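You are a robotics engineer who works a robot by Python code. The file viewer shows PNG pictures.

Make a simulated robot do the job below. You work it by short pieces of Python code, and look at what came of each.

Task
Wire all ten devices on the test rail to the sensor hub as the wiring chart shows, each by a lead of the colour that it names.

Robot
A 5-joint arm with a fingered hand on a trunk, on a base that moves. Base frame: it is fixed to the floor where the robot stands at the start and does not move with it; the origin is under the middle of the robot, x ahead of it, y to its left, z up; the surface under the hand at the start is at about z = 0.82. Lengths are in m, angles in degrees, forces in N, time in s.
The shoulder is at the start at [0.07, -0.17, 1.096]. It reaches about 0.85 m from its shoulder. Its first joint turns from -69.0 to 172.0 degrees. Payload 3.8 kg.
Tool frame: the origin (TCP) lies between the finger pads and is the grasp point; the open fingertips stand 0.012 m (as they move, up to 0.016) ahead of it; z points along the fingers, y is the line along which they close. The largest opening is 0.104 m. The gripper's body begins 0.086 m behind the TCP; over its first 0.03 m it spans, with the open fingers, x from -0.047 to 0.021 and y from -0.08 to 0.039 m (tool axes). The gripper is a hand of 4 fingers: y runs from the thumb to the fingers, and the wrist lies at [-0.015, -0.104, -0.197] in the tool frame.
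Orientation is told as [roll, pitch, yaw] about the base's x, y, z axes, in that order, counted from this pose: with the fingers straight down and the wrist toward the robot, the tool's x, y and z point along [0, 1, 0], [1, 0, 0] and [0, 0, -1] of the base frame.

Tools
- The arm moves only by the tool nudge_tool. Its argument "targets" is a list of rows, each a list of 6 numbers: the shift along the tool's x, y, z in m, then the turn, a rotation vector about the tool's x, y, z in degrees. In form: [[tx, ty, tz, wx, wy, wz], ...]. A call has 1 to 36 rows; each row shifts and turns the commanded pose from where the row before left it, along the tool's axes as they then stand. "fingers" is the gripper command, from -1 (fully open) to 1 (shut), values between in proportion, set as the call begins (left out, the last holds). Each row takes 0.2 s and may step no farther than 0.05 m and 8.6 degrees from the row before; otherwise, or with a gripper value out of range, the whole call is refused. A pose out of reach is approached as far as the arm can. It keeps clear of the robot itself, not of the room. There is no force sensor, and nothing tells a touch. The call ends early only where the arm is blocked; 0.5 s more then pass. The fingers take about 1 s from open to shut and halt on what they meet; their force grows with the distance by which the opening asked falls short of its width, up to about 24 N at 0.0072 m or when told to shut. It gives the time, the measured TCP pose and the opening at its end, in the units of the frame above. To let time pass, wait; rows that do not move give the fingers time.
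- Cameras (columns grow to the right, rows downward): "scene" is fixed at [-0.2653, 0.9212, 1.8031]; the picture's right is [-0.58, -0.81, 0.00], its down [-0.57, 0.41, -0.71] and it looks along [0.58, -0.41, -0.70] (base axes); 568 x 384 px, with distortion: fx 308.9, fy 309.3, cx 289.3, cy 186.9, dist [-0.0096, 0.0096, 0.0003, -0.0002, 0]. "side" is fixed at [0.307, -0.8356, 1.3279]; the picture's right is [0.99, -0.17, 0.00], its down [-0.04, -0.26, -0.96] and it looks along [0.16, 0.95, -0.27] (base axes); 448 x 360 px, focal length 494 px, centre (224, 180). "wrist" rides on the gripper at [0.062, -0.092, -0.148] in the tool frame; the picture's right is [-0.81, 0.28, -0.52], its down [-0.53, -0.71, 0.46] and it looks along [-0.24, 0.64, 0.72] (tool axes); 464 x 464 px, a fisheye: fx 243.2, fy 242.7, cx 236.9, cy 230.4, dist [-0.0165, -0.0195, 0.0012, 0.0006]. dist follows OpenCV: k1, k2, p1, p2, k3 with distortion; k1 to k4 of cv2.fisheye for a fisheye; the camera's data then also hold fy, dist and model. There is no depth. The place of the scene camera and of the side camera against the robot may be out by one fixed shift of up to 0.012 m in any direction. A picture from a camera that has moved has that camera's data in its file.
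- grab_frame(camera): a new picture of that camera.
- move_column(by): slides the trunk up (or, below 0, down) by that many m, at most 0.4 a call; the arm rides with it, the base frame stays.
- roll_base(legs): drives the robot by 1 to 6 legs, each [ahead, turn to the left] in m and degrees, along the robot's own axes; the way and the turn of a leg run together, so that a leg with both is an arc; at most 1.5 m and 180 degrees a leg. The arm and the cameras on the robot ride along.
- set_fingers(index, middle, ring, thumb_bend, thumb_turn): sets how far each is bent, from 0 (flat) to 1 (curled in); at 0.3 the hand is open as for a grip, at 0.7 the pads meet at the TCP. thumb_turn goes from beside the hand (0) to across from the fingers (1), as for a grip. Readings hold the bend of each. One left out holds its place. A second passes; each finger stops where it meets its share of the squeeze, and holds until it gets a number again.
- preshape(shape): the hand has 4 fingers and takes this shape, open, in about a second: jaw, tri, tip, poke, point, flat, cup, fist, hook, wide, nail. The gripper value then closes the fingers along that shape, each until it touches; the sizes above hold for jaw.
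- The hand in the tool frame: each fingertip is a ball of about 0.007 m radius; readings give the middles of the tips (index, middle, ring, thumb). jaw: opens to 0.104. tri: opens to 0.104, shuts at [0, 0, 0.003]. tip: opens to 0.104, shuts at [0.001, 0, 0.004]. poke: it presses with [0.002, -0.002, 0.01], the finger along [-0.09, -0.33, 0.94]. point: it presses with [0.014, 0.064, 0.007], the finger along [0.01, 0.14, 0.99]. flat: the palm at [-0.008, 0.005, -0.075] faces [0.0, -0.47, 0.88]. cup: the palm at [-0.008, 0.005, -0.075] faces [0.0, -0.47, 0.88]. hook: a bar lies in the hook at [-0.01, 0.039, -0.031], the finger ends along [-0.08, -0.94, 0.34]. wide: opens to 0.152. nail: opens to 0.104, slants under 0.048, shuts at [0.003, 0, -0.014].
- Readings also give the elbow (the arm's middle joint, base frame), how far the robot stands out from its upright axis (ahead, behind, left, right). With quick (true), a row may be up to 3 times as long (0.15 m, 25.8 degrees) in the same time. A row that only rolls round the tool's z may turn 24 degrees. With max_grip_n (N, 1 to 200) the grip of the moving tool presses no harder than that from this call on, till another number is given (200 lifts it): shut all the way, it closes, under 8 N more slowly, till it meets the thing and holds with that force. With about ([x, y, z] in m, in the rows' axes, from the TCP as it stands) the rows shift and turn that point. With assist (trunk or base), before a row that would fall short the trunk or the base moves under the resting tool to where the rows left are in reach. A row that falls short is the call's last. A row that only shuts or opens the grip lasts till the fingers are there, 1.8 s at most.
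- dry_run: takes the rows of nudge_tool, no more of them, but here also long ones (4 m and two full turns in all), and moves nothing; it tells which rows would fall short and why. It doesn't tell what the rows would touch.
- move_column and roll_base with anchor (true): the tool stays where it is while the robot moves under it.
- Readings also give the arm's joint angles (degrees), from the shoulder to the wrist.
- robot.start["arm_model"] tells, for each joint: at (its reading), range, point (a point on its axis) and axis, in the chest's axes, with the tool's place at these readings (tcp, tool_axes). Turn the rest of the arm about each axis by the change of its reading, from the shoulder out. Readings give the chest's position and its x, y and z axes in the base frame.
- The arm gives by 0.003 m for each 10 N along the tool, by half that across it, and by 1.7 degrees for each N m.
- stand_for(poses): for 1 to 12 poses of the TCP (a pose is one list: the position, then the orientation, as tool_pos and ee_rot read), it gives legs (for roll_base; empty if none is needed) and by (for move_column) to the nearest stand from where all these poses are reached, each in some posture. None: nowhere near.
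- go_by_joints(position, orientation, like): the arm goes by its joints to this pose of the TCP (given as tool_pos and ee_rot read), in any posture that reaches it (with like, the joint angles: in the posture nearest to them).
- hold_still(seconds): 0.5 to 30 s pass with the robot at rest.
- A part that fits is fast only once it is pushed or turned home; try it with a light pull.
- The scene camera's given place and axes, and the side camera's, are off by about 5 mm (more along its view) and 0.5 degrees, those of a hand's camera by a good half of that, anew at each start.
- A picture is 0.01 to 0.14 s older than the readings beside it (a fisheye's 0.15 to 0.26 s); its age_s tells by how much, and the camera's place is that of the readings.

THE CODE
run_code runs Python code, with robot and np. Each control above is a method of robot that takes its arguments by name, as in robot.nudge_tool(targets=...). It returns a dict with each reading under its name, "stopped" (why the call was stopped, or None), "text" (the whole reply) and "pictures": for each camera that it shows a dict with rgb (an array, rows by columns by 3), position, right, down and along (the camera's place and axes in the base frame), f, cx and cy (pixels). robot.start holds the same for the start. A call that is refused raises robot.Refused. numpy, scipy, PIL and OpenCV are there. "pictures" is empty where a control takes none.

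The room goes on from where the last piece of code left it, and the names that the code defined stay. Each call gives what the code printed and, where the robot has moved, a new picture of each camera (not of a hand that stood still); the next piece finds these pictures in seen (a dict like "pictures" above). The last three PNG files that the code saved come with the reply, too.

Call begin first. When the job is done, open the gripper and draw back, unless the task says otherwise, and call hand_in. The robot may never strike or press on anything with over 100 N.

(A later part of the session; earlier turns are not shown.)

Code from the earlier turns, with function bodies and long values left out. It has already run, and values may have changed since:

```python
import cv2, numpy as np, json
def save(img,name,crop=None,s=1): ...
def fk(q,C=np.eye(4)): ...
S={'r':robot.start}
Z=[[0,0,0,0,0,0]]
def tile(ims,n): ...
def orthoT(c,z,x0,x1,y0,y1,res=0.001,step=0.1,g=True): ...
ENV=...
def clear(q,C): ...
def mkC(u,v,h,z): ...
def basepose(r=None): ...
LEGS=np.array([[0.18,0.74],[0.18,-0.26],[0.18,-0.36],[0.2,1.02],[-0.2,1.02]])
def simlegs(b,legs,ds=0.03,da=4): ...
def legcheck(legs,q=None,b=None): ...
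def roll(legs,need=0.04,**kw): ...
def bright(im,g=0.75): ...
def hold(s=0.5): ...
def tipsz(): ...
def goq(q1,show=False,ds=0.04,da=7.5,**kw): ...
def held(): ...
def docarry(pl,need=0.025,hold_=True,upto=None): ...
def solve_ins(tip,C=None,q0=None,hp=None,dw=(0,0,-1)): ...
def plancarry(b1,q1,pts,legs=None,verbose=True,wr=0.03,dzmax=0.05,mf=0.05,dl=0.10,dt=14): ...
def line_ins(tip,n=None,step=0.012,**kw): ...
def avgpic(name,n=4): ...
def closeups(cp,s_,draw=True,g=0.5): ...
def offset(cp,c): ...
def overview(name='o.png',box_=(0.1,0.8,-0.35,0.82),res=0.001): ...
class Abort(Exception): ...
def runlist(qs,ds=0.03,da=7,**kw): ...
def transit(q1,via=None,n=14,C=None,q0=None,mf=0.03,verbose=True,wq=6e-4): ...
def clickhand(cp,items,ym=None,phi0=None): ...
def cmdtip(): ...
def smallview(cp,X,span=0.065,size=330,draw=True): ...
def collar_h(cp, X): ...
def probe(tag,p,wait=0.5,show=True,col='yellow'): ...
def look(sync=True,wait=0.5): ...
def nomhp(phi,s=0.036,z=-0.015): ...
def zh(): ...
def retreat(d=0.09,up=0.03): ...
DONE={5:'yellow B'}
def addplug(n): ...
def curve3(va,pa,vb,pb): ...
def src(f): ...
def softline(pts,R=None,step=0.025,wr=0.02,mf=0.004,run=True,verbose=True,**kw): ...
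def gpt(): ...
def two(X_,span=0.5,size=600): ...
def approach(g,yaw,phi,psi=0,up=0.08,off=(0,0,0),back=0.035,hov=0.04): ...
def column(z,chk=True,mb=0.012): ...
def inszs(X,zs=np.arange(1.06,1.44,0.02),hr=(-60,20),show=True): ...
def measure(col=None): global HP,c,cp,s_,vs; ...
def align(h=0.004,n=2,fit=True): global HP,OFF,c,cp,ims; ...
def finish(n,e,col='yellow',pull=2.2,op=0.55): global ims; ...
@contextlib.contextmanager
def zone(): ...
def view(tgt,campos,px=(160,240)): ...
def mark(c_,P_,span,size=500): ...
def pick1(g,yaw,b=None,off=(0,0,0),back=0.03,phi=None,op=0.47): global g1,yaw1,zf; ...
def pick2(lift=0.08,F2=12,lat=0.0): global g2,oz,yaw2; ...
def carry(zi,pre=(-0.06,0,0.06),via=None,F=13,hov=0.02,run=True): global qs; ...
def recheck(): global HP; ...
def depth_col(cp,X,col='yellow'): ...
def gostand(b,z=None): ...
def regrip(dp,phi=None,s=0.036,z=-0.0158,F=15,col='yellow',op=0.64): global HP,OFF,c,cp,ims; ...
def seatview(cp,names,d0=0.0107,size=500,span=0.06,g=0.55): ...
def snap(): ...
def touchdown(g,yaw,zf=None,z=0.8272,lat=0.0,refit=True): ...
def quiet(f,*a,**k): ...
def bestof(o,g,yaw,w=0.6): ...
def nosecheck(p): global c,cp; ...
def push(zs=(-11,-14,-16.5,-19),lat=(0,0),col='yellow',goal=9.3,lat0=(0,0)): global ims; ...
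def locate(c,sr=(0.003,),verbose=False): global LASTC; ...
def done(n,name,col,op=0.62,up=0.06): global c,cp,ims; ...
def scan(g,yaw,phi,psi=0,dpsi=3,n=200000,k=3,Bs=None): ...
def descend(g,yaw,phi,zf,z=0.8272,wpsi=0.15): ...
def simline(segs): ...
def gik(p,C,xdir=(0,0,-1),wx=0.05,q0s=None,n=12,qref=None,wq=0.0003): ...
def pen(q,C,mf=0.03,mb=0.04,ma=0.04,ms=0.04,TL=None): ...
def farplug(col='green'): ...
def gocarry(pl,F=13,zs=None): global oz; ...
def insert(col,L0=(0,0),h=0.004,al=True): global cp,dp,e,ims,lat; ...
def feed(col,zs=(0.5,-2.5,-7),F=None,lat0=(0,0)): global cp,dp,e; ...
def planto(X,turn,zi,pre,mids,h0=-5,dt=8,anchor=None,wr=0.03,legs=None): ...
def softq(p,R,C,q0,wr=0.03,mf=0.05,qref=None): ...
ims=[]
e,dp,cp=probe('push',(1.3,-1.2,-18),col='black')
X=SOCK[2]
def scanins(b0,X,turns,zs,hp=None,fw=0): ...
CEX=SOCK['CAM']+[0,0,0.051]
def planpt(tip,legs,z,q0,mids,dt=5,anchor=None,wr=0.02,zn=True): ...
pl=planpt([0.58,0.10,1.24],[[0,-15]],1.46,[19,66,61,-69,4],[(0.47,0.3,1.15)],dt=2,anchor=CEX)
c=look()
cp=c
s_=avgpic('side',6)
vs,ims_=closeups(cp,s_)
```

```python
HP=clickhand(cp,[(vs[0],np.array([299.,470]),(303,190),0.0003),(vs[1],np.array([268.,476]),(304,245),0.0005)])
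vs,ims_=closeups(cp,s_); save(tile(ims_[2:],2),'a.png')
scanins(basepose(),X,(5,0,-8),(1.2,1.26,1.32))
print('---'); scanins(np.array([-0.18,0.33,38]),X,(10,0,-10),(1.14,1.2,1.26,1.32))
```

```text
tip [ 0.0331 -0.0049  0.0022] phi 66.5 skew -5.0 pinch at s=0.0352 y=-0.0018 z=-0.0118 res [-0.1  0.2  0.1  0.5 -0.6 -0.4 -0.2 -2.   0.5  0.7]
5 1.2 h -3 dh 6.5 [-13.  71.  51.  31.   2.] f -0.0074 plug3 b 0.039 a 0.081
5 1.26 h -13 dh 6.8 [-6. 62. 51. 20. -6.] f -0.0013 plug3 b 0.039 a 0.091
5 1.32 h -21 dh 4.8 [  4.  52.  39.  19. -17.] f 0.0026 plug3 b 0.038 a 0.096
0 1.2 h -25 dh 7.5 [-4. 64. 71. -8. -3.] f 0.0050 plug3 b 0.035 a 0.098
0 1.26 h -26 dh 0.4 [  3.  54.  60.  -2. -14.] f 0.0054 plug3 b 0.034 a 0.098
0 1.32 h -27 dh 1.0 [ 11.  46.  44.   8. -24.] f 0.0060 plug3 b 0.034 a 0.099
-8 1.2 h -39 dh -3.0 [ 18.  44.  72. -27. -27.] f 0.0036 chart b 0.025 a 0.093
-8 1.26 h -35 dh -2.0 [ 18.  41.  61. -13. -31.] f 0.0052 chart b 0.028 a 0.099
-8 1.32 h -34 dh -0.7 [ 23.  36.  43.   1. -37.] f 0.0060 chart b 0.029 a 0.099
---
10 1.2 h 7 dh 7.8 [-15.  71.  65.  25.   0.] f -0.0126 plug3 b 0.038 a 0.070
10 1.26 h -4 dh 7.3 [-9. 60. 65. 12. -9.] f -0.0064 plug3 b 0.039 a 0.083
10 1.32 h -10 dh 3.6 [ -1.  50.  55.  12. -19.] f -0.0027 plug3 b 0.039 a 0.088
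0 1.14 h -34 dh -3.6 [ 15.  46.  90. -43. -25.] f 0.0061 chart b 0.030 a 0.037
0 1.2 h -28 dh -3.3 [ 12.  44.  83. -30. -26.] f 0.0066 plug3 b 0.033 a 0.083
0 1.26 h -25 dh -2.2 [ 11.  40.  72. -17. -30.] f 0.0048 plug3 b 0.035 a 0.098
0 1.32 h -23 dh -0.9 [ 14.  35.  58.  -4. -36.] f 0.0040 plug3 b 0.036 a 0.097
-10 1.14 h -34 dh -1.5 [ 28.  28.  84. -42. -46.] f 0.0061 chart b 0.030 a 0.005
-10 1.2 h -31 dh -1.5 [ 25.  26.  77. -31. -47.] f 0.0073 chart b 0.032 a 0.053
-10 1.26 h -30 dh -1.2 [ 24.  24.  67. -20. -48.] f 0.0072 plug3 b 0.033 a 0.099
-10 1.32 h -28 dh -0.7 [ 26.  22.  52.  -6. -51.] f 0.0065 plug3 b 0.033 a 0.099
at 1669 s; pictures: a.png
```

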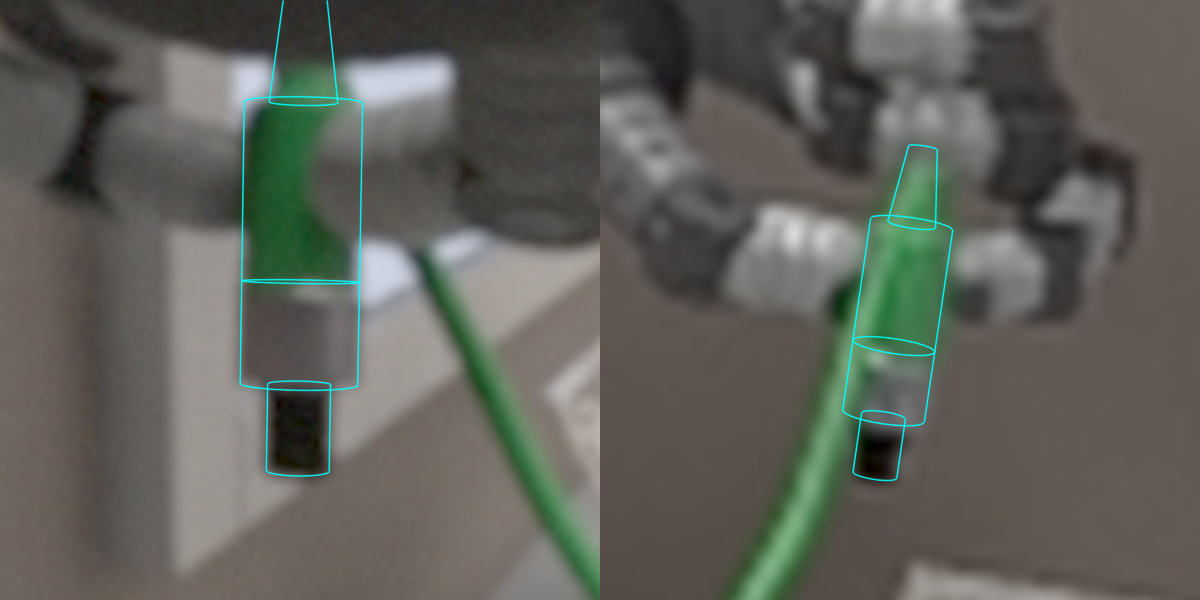

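```python
print(legcheck([[0,-6],[0.04,0]]))
line_ins([0.58,0.12,1.30],step=0.02); roll([[0,-6],[0.04,0]],0.04); hold(0.5); print(cmdtip())
for p in ([0.66,0.03,1.33],[0.68,0.02,1.33],[0.70,0.04,1.33]):
    q=solve_ins(np.array(p),S['C'],S['q']); T=fk(q,S['C']); print(p,q.round(0),(T@np.r_[HP['tip'],1])[:3].round(3),(T[:3,:3]@HP['d']).round(2),'z',T[:3,2].round(2))
line_ins([0.62,0.03,1.33],step=0.02); line_ins([0.68,0.03,1.335],step=0.02); hold(1.5); print(held(),S['r']['opening'],np.linalg.norm(cmdtip()+[0,0,0.055]-CEX))
save(two(np.array([0.6,0.06,1.12]),0.65,600),'a.png')
```

```text
(np.float64(0.1667822888528538), np.float64(0.07080195862838384), array([-0.1679,  0.4693, 34.502 ]))
legs [[0.0, -6.0], [0.04, 0.0]] clear 0.164 free 0.071 end [-0.1681  0.4694 34.502 ]
t 1672.4 stop None tcp [0.5784 0.0524 1.3318] open 0.0062 q [ 11.3  74.5  83.1 -82.3   6.5] chest [-0.1677  0.468   1.4611] hd 34.54
[0.5758 0.0631 1.3008]
[0.66, 0.03, 1.33] [ 34.  67.  60. -54. -19.] [0.66 0.03 1.33] [ 0. -0. -1.] z [ 0.22 -0.89 -0.4 ]
[0.68, 0.02, 1.33] [ 42.  65.  51. -47. -27.] [0.68 0.02 1.33] [ 0. -0. -1.] z [ 0.27 -0.88 -0.4 ]
[0.7, 0.04, 1.33] [ 48.  62.  47. -43. -34.] [0.7  0.04 1.33] [-0. -0. -1.] z [ 0.33 -0.86 -0.4 ]
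True 0.0062 0.46330531997394364
at 1678 s; pictures: scene, wrist, side, a.png
```

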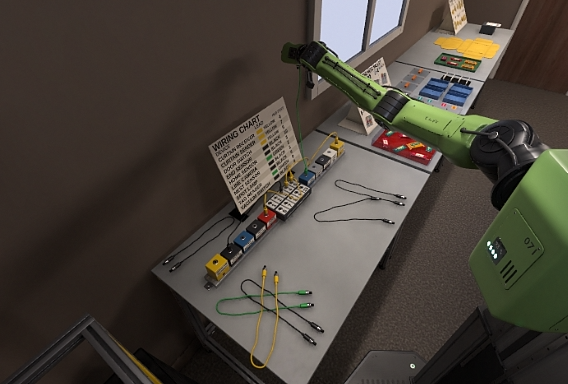

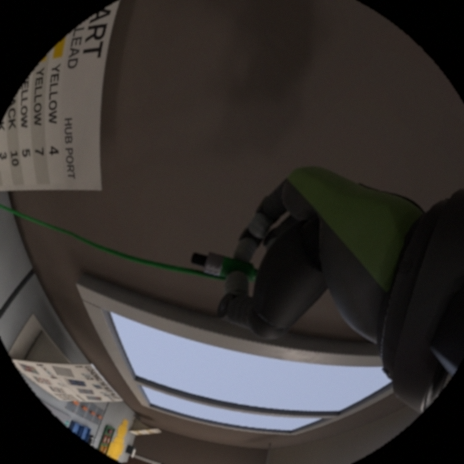

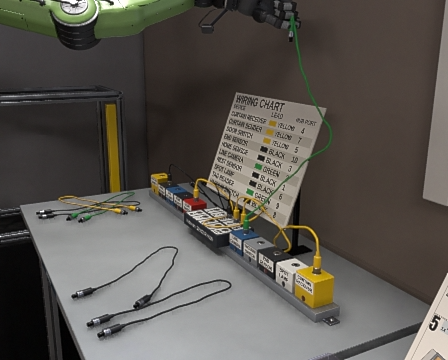

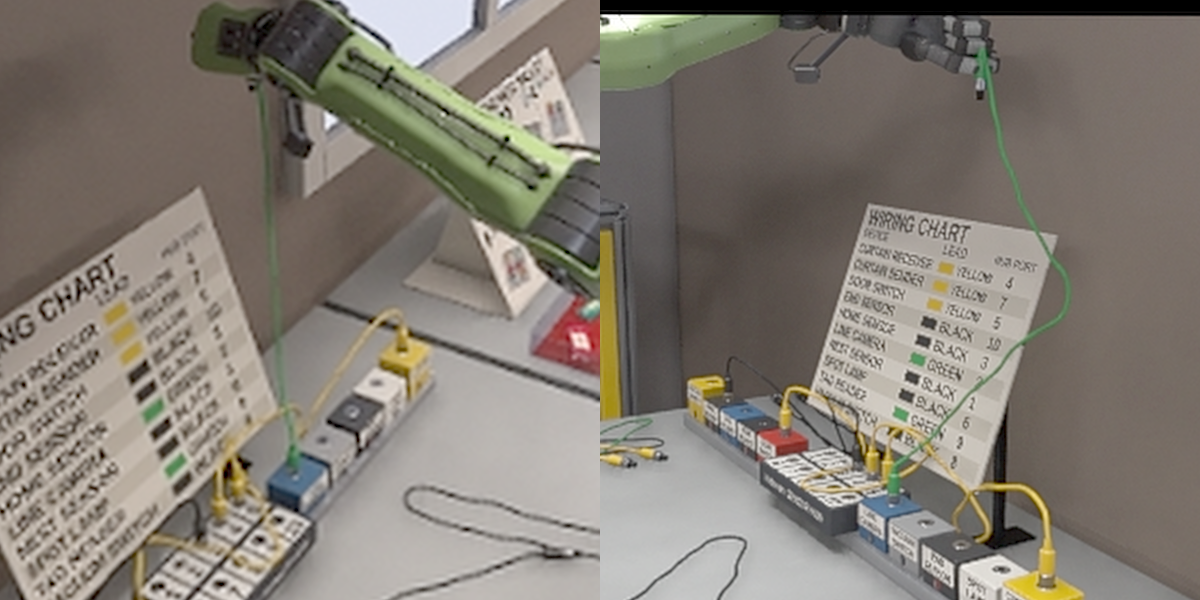

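```python
line_ins([0.685,0.06,1.24],step=0.02); line_ins([0.68,0.10,1.16],step=0.02); print(S['q'].round(0),clear(S['q'],S['C'])['f']); hold(0.8)
im1=two(np.array([0.62,0.06,1.02]),0.55,600)
column(1.39,False); line_ins([0.67,0.15,1.07],step=0.02); hold(0.8); print(S['q'].round(0),clear(S['q'],S['C'])['f'],held(),S['r']['opening'])
save(np.vstack([im1,two(np.array([0.62,0.06,0.98]),0.55,600)]),'a.png')
```

```text
[ 15.  60.  56. -23. -11.] (np.float64(0.058073779280743164), 'chart')
[  9.  59.  64. -21. -10.] (np.float64(0.038794098618812355), 'chart') True 0.006
at 1685 s; pictures: scene, wrist, side, a.png
```

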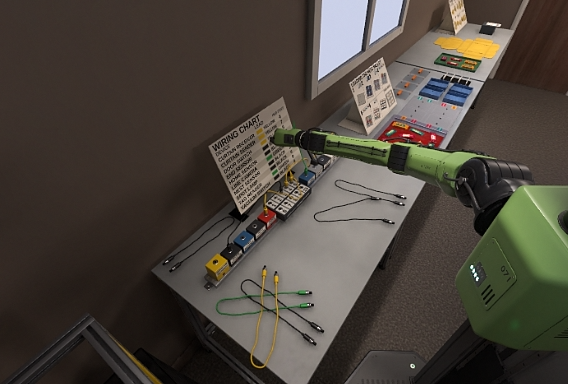

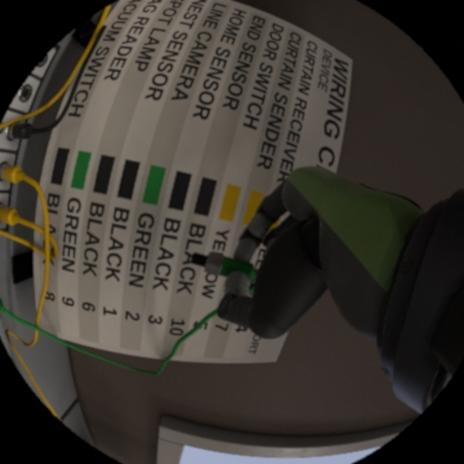

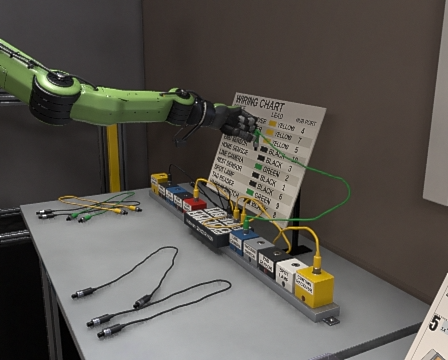

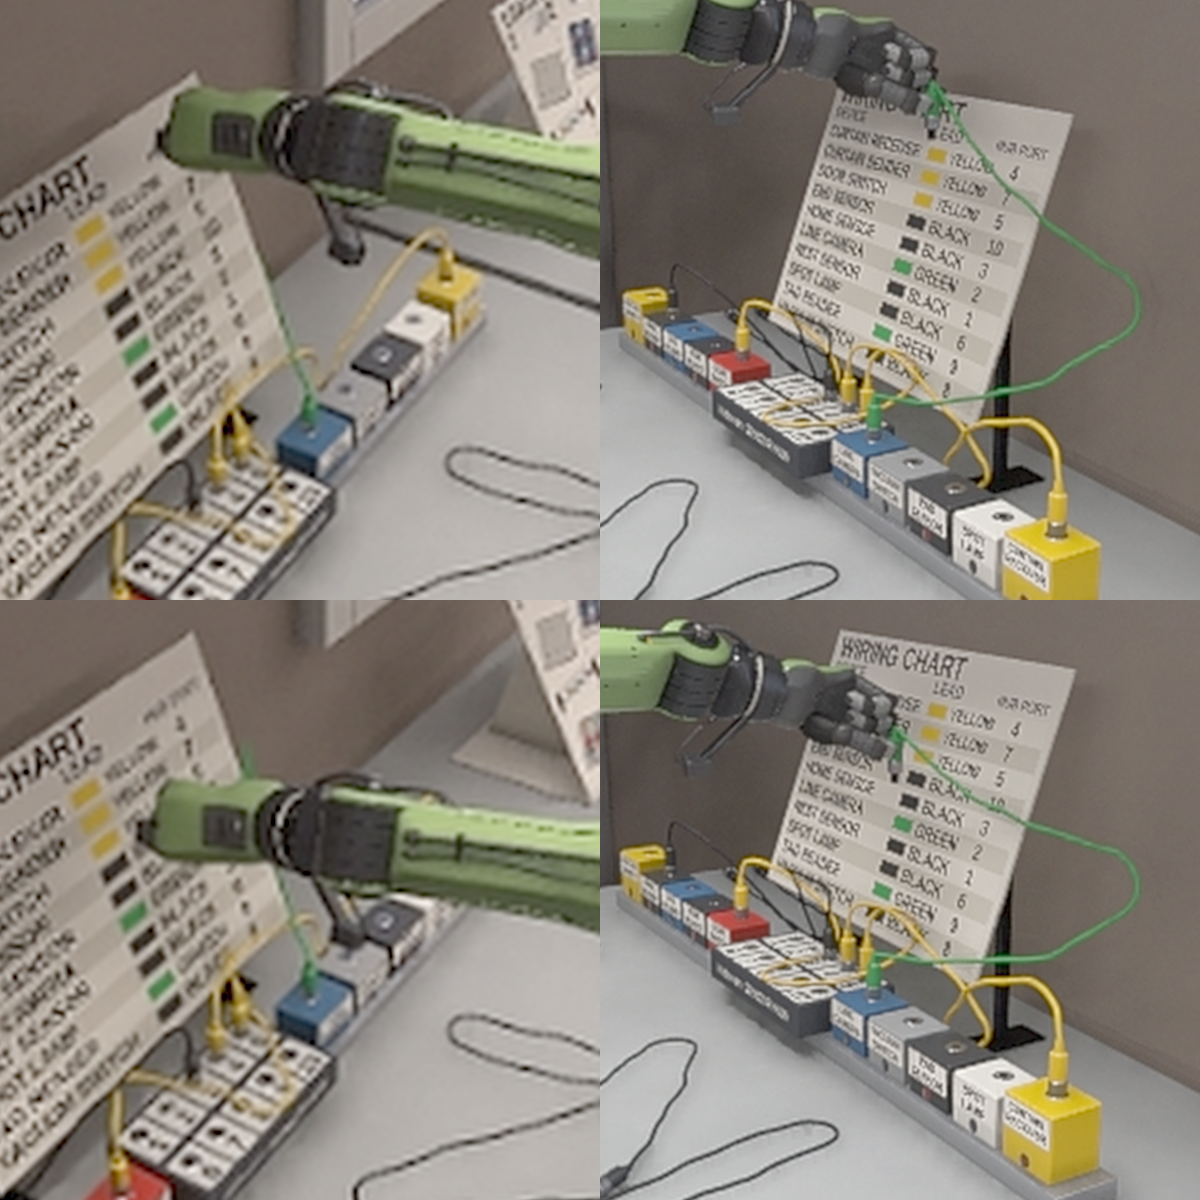

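```python
column(1.34,False); line_ins([0.655,0.21,1.01],step=0.015); column(1.30,False); line_ins([0.636,0.256,0.965],step=0.012); column(1.27,False); hold(0.5); print(S['q'].round(0),clear(S['q'],S['C'])['f'],held(),S['r']['opening'])
save(two(np.array([0.62,0.12,0.95]),0.55,600),'b.png')
c=look(); cp=locate(c,verbose=True); s_=avgpic('side',6); vs,ims_=closeups(cp,s_); save(tile(ims_,2),'a.png')
```

```text
[  2.  57.  79. -21. -11.] (np.float64(0.029368837611530016), 'chart') True 0.006
pnp n 25 inl 22 med 0.14 corr [-0.08  0.18 -0.96 -0.12 -0.06  0.04]
at 1692 s; pictures: scene, wrist, side, b.png, a.png
```

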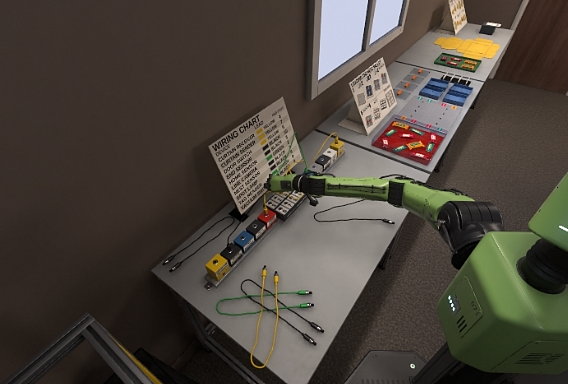

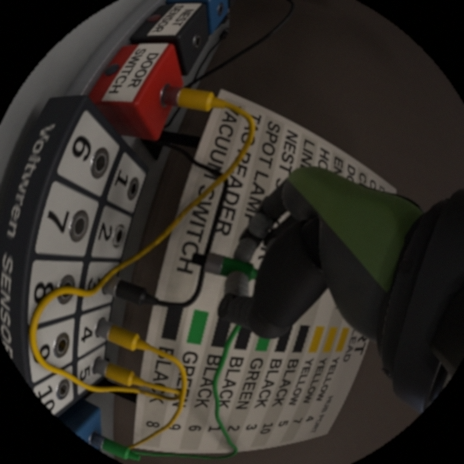

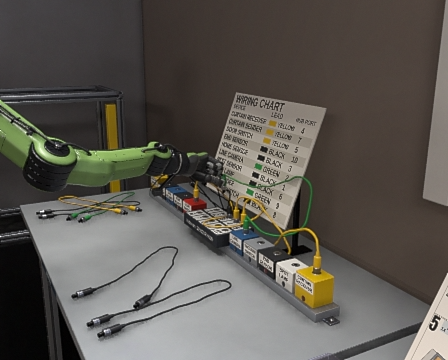

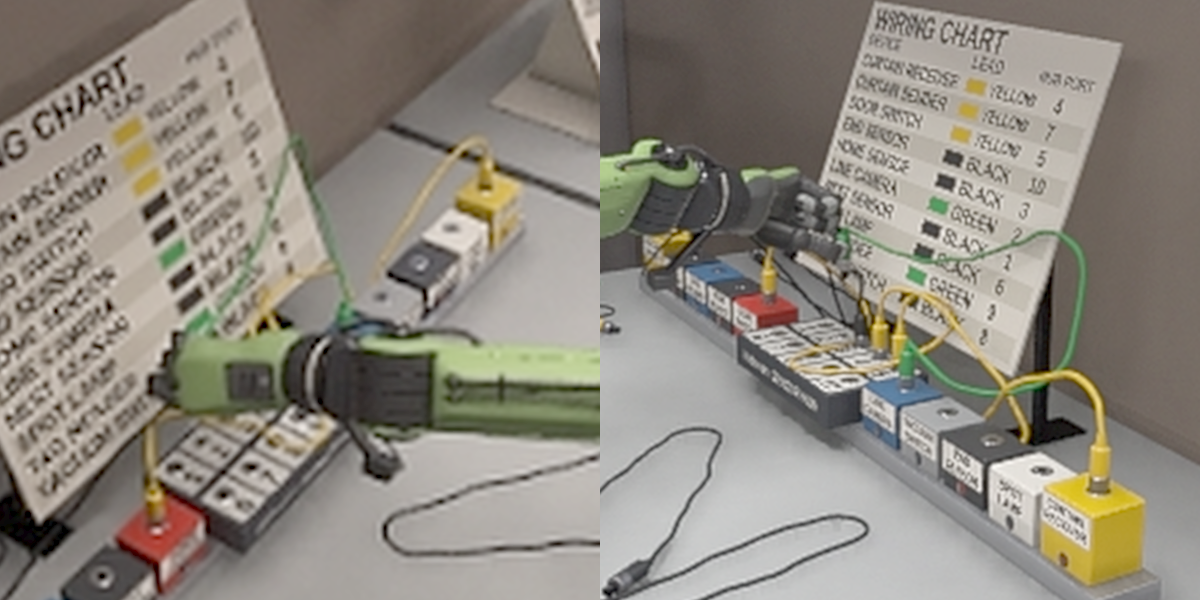

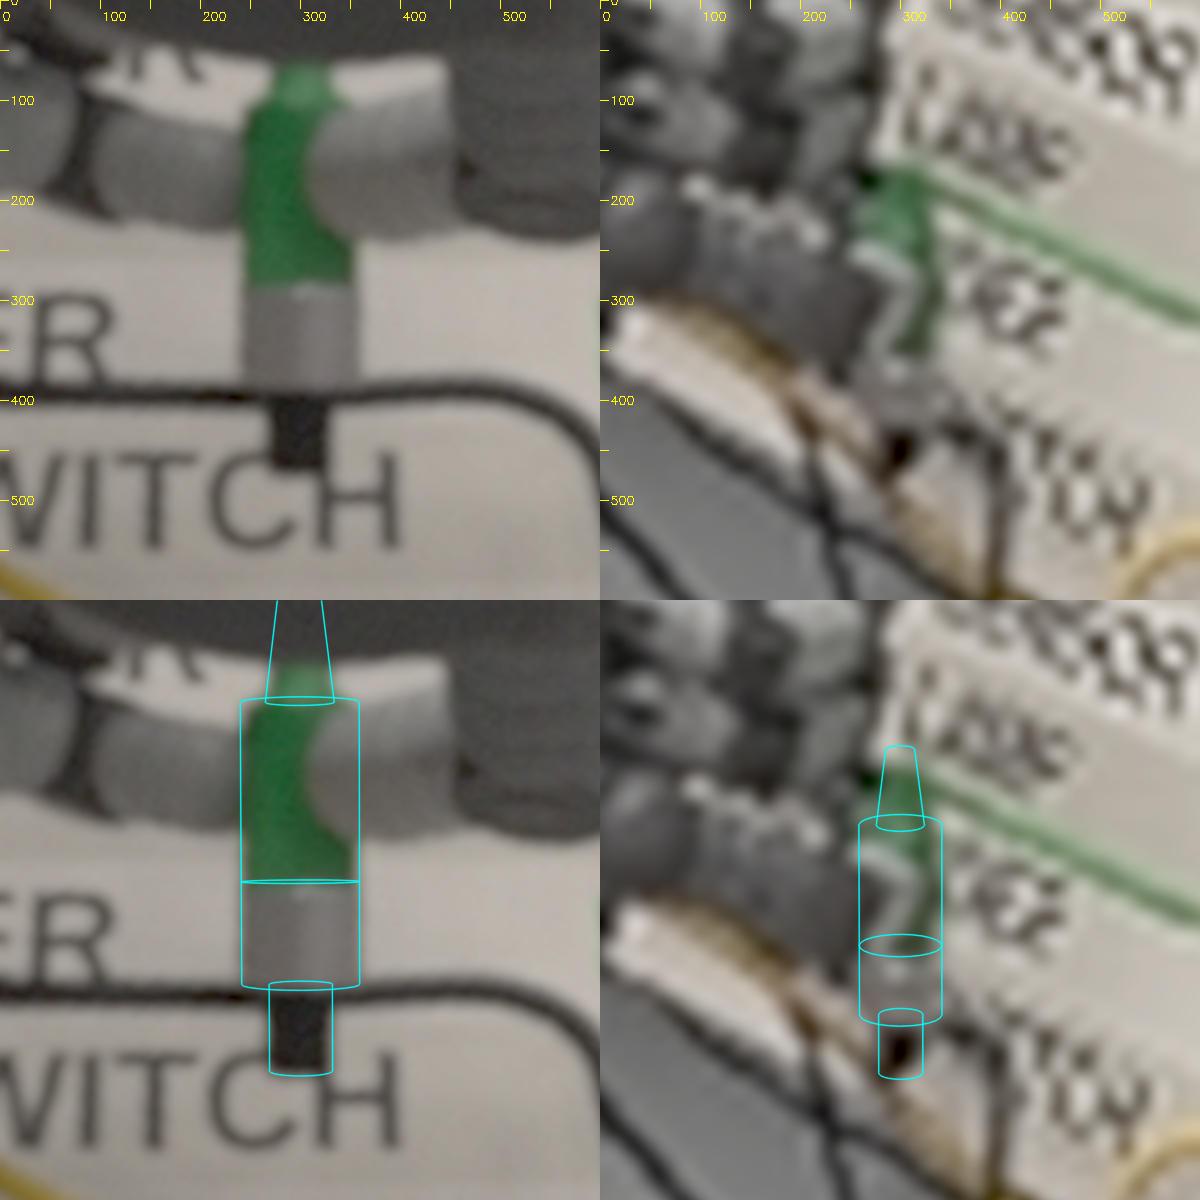

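```python
OFF=offset(cp,c)
line_ins(X+[-0.015,0.002,0.045]-OFF); line_ins(X+[-0.012,0.002,0.016]-OFF); line_ins(X+[0,0,0.010]-OFF); print(S['q'].round(0),clear(S['q'],S['C']))
c=look(False); cp=locate(c,verbose=True)
e=align(0.004,3,fit=False)
save(np.vstack([np.hstack(ims),cv2.resize(nosecheck((0,0,3)),(1152,576))]),'a.png')
```

```text
[  3.  52.  71. -10. -17.] {'f': (np.float64(0.00703392369817153), 'plug3'), 'b': (np.float64(0.03539120752029139), 'plugDOOR'), 'a': (np.float64(0.11448601116995645), 'hub'), 's': np.float64(0.22196444954956746)}
pnp n 24 inl 19 med 0.16 corr [ 0.34  0.39 -1.01 -0.05  0.02  0.08]
tip err [-0.3 -0.3  3.6] d [-0.002 -0.001 -1.   ] OFF [-0.1  1.3 -1.3]
hand [-0.2 -0.3  3.7]
wrist right [ 0.04 -1.  ]; side right [ 0.88 -0.47];
at 1697 s; pictures: scene, wrist, side, a.png
```

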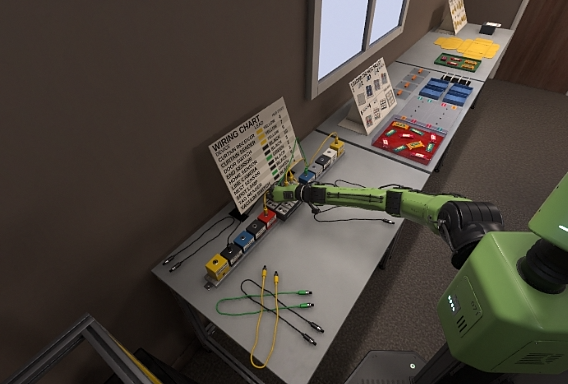

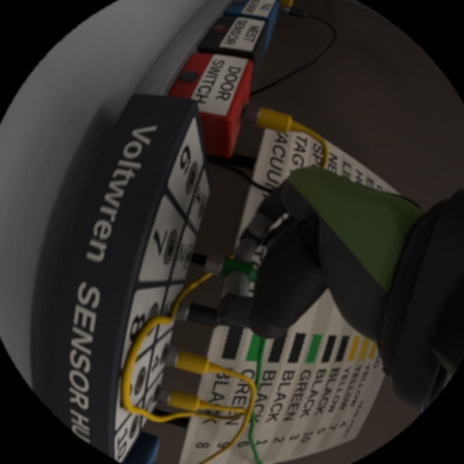

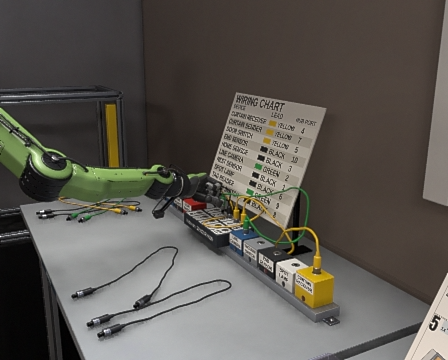

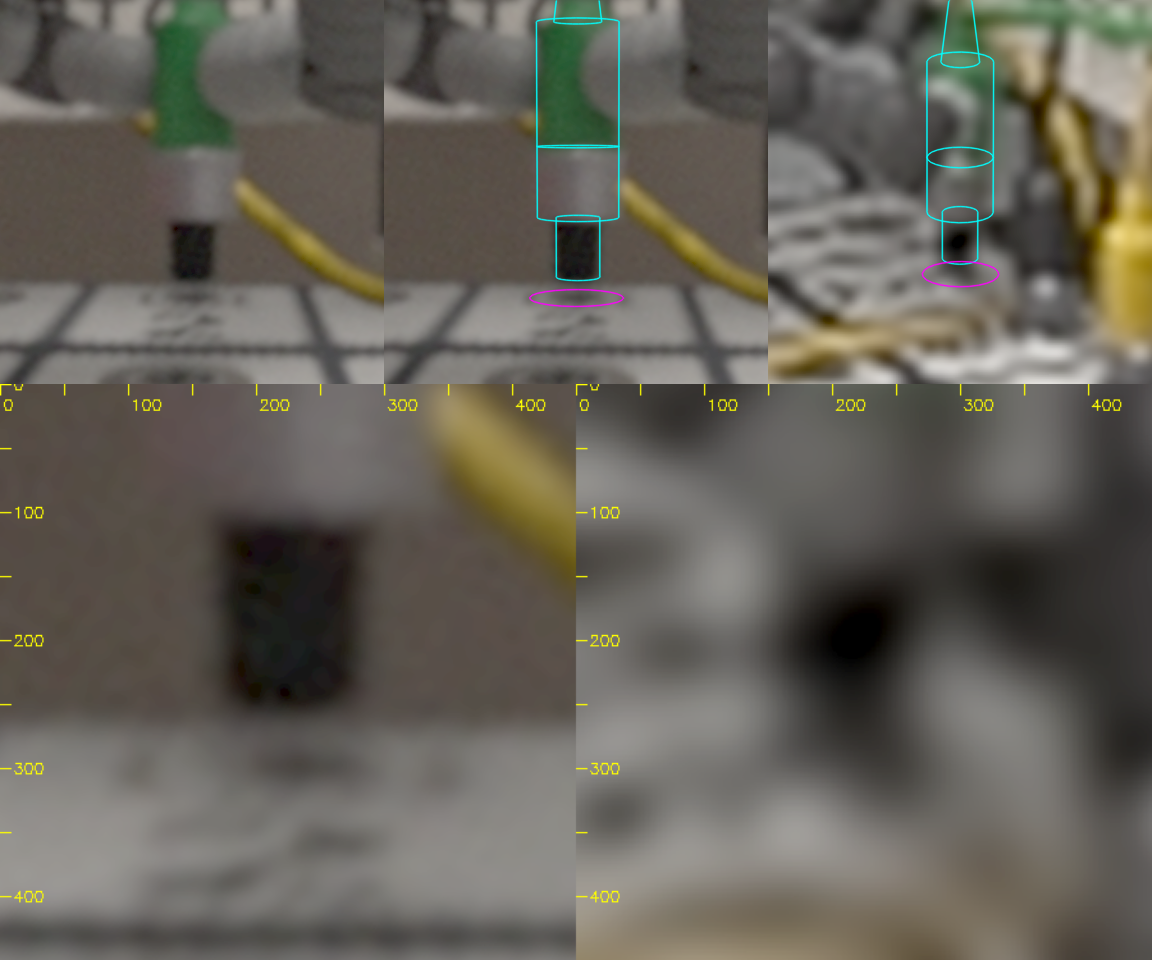

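```python
def feed(col,zs=(0.5,-3.0,-7),F=None,lat0=(0,0)):
    global e,dp,cp
    y=S['Tc'][:2,1]/np.linalg.norm(S['Tc'][:2,1]); d0=None
    for z_ in zs:
        l=np.array(lat0)-y*max(0,-z_-3)*0.2; e,dp,cp=probe('in',(round(float(l[0]),1),round(float(l[1]),1),z_),col=col)
        if d0 is None: d0=dp
        elif z_>-3.1 and dp<1.9 and dp-d0<1.3:
            line_ins(X+np.array([lat0[0],lat0[1],2.5])/1000-OFF,tol=0.02); save(tile(ims,4),'a.png'); raise Abort('not entering')
        elif z_>-3.1: robot.nudge_tool(targets=Z,fingers=1.0,max_grip_n=15)
    return l-0.6*(e[:2]-np.array(lat0))
insert('green',L0=(0.6,0.1),al=False)
```

```text
in (0.6, 0.1, 0.5) hand [ 0.8 -0.1  1.6] depth -1.3 open 0.006 [0.0036, 0.0104, -0.0129] [0.003, -0.0138, -0.0149]
in (0.6, 0.1, -3.0) hand [ 0.5 -0.  -2.1] depth 2.0 open 0.006 [0.0036, 0.0104, -0.0129] [0.0021, -0.014, -0.0155]
in (0.2, -0.6, -7) hand [ 1.2  2.  -5.9] depth 4.6 open 0.0056 [0.0085, 0.0114, -0.0103] [-0.0007, -0.0132, -0.0148]
push (-0.2, -1.7, -11) hand [ 1.1  0.7 -7.2] depth 4.7 open 0.0057 [0.0088, 0.0106, -0.0122] [-0.0001, -0.0123, -0.0145]
push (-0.5, -2.1, -14.5) hand [ 0.9  0.9 -8.6] depth 5.5 open 0.0057 [0.0088, 0.0106, -0.0122] [-0.0001, -0.0123, -0.0145]
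push (-0.6, -2.6, -17) hand [  0.1   1.  -10.5] depth 6.7 open 0.0057 [0.0088, 0.0106, -0.0122] [-0.0009, -0.0121, -0.0158]
push (-0.3, -3.1, -19) hand [  0.9   0.8 -11.4] depth 6.5 open 0.0054 [0.0088, 0.0106, -0.0122] [-0.0009, -0.0121, -0.0158]
at 1705 s; pictures: scene, wrist, side, a.png
```

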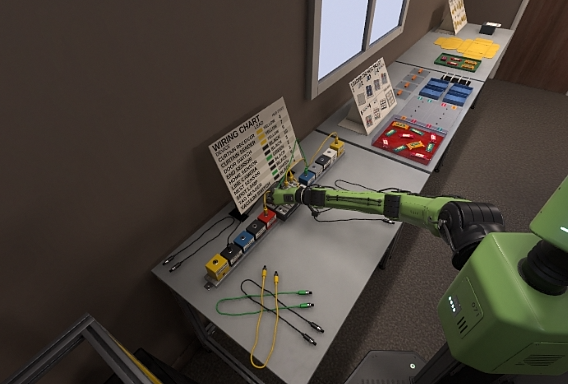

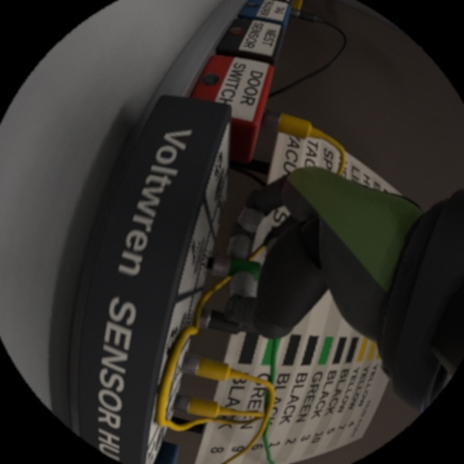

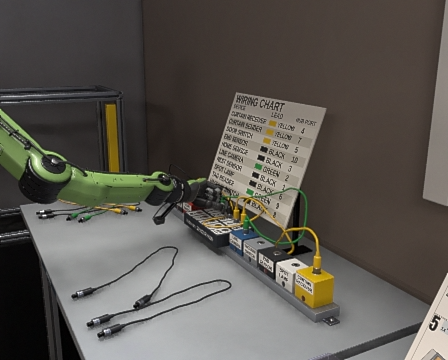

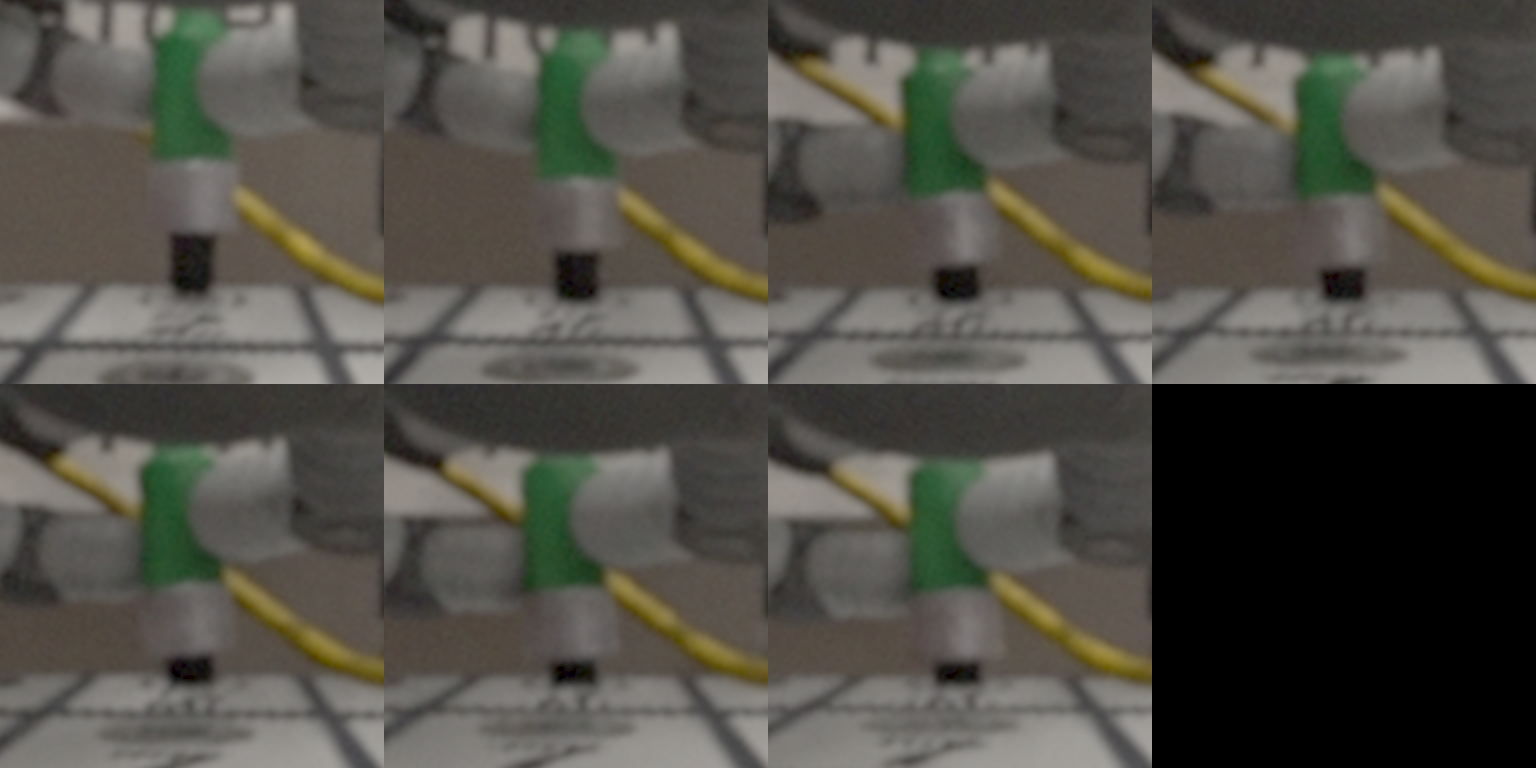

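```python
ims=[]; dp=regrip(dp,68,col='green'); print(S['r']['fingertips'])
save(tile(ims,4),'a.png')
```

```text
open 0.0193 tips [[0.0038, 0.0165, -0.014], [-0.009, -0.0038, -0.048]] [0.0019, -0.0176, -0.0147]
free depth 6.6
err [-0.8 -0.8  0.4]
err [0.4 0.9 0.5]
open 0.0107 tips [[0.0036, 0.012, -0.0148], [-0.0074, -0.0035, -0.0516]] [0.0034, -0.0136, -0.0147]
open 0.0089 depth 7.1
[[0.0039, 0.0117, -0.0137], [-0.0092, -0.0023, -0.0588], [-0.0248, -0.0039, -0.0648], [0.0029, -0.0127, -0.0161]]
at 1713 s; pictures: scene, wrist, side, a.png
```

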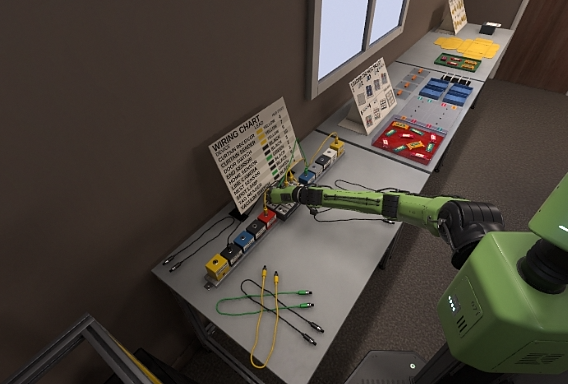

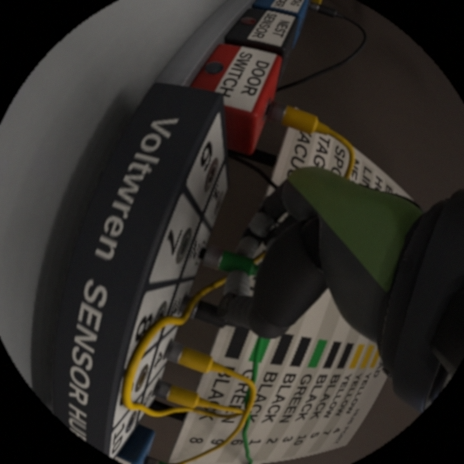

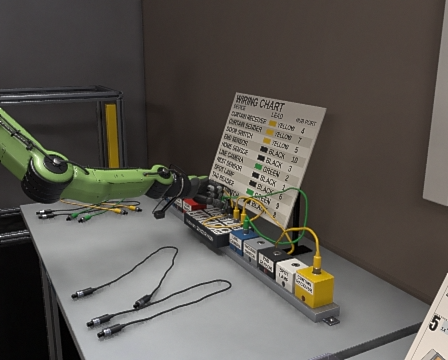

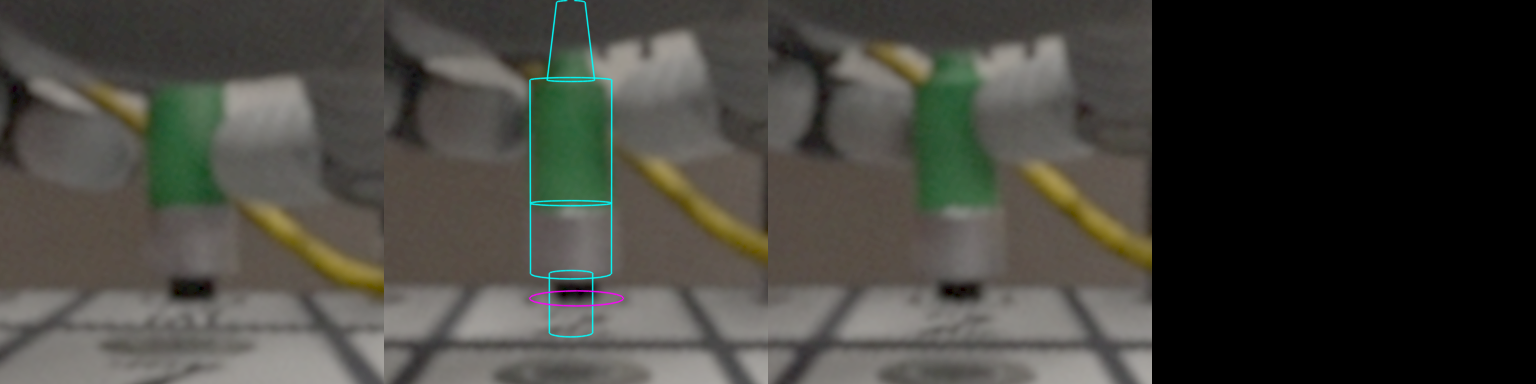

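```python
ims=[]; e,dp,cp=push((-10,-13,-15.5,-18),(0,-0.6),'green'); save(tile(ims,4),'a.png')
```

```text
push (0.0, -0.6, -10) hand [ 0.4  0.9 -6.8] depth 6.9 open 0.0089 [0.0039, 0.0117, -0.0137] [0.0012, -0.0132, -0.0152]
push (-0.2, -1.1, -13) hand [-0.3  1.4 -7.7] depth 7.2 open 0.0089 [0.0039, 0.0117, -0.0137] [0.0012, -0.0132, -0.0152]
push (-0.1, -2.0, -15.5) hand [-0.5  1.3 -9.1] depth 7.8 open 0.009 [0.0039, 0.0117, -0.0137] [0.0011, -0.0141, -0.0157]
push (0.3, -2.8, -18) hand [  0.   -0.4 -12.8] depth 11.5 open 0.009 [0.0032, 0.0109, -0.013] [0.0009, -0.0122, -0.0157]
at 1717 s; pictures: scene, wrist, side, a.png
```

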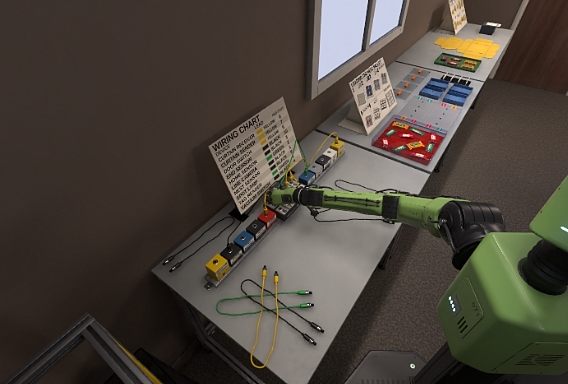

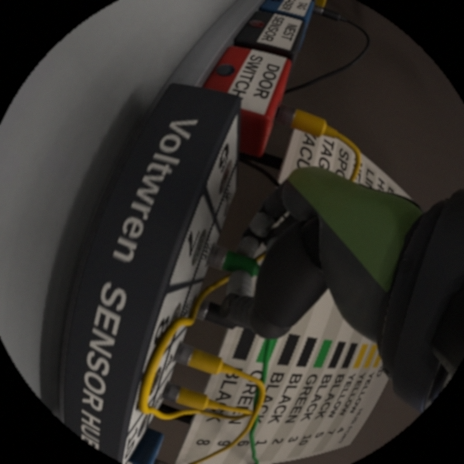

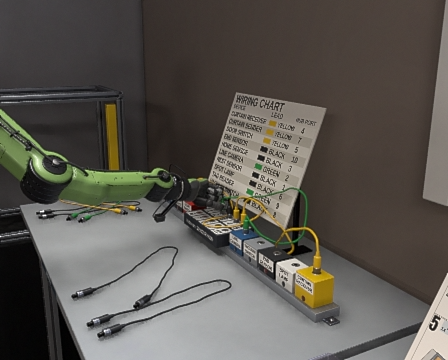

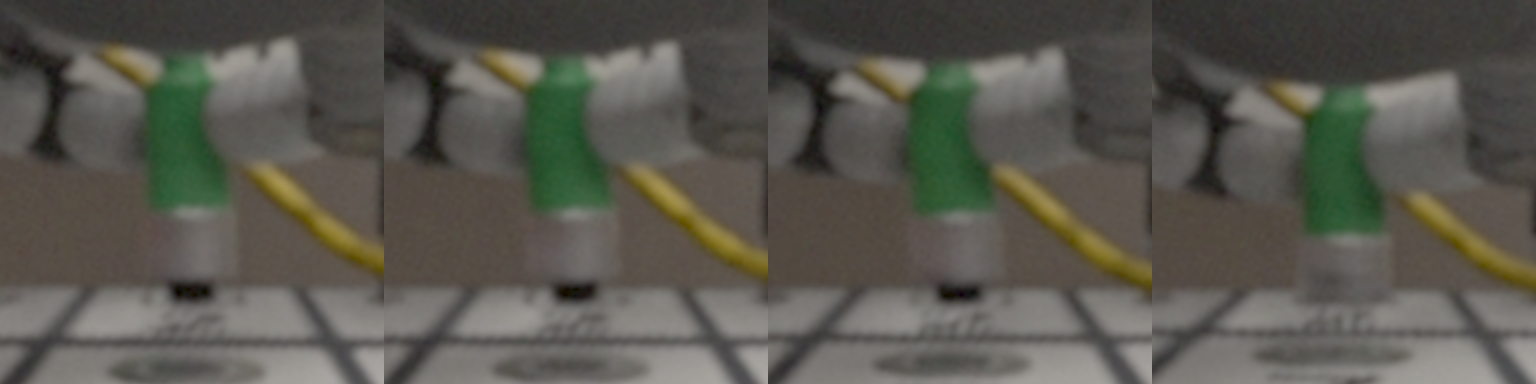

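```python
done(2,'green','green',op=0.66,up=0.10)
im=overview(); print(DONE)
```

```text
pull (0, 0, np.float64(-9.4)) hand [  1.   -0.7 -10.6] depth 11.3 open 0.0086 [0.0032, 0.0109, -0.013] [0.0034, -0.0127, -0.0154]
open 0.0172 tips [[0.0033, 0.0162, -0.0135], [-0.0091, -0.0048, -0.0468]] [0.002, -0.016, -0.0144]
depth open 11.0
final depth 11.4
{5: 'yellow B', 'DOOR': 'yellow B', 'HOME': 'black mid', 4: 'yellow A', 'RECV': 'yellow A', 'CAM': 'green R', 3: 'black', 2: 'green'}
at 1727 s; pictures: scene, wrist, side, a.png, o.png
```

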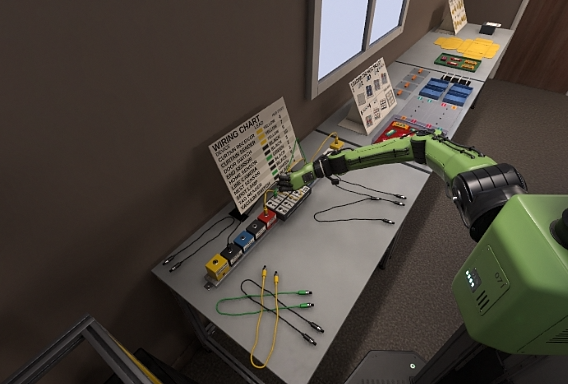

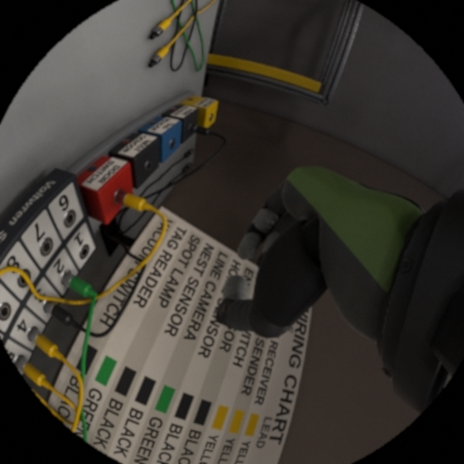

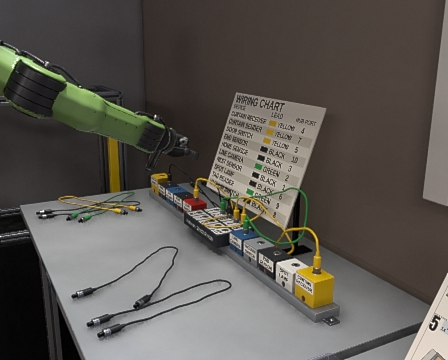

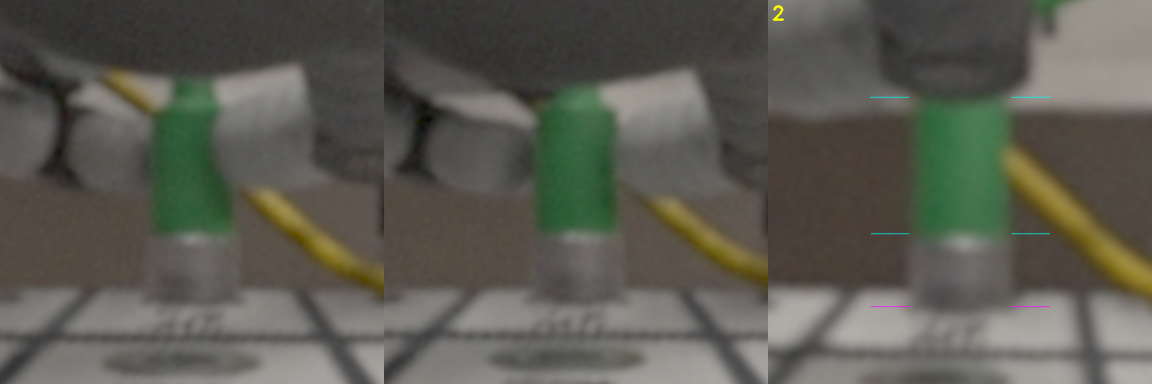

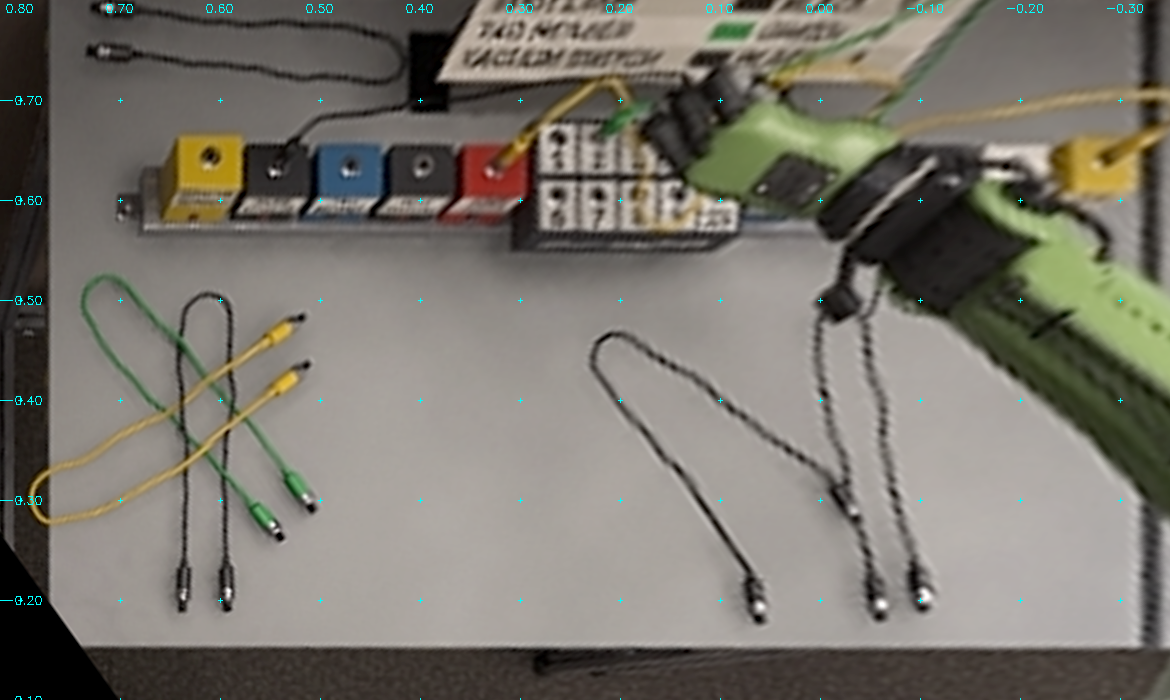

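```python
print(LEGS); print({k:(v[0].round(3),v[1].round(3)) for k,v in ENV.items() if k in ('wall','guard','railL','railB','yL','rail','posts','table')})
s=avgpic('scene',6); save(bright(orthoT(s,0.826,0.6,0.9,0.35,0.85,0.0005),0.8),'a.png'); print(S['q'].round(0))
```

```text
[[ 0.18  0.74]
 [ 0.18 -0.26]
 [ 0.18 -0.36]
 [ 0.2   1.02]
 [-0.2   1.02]]
{'table': (array([ 0.462, -0.857,  0.79 ]), array([0.328, 1.642, 0.03 ])), 'wall': (array([1.148, 0.   , 1.5  ]), array([0.352, 3.   , 1.5  ])), 'rail': (array([ 0.597, -0.062,  0.842]), array([0.028, 0.168, 0.042])), 'yL': (array([0.597, 0.635, 0.85 ]), array([0.028, 0.031, 0.049])), 'posts': (array([0.712, 0.23 , 0.85 ]), array([0.047, 0.2  , 0.05 ])), 'guard': (array([0.3 , 1.49, 0.75]), array([0.5 , 0.51, 0.75])), 'railL': (array([0.597, 0.499, 0.843]), array([0.028, 0.166, 0.043])), 'railB': (array([0.598, 0.22 , 0.821]), array([0.037, 0.47 , 0.021]))}
[-20.  69.  81.  16. -10.]
at 1727 s; pictures: a.png
```

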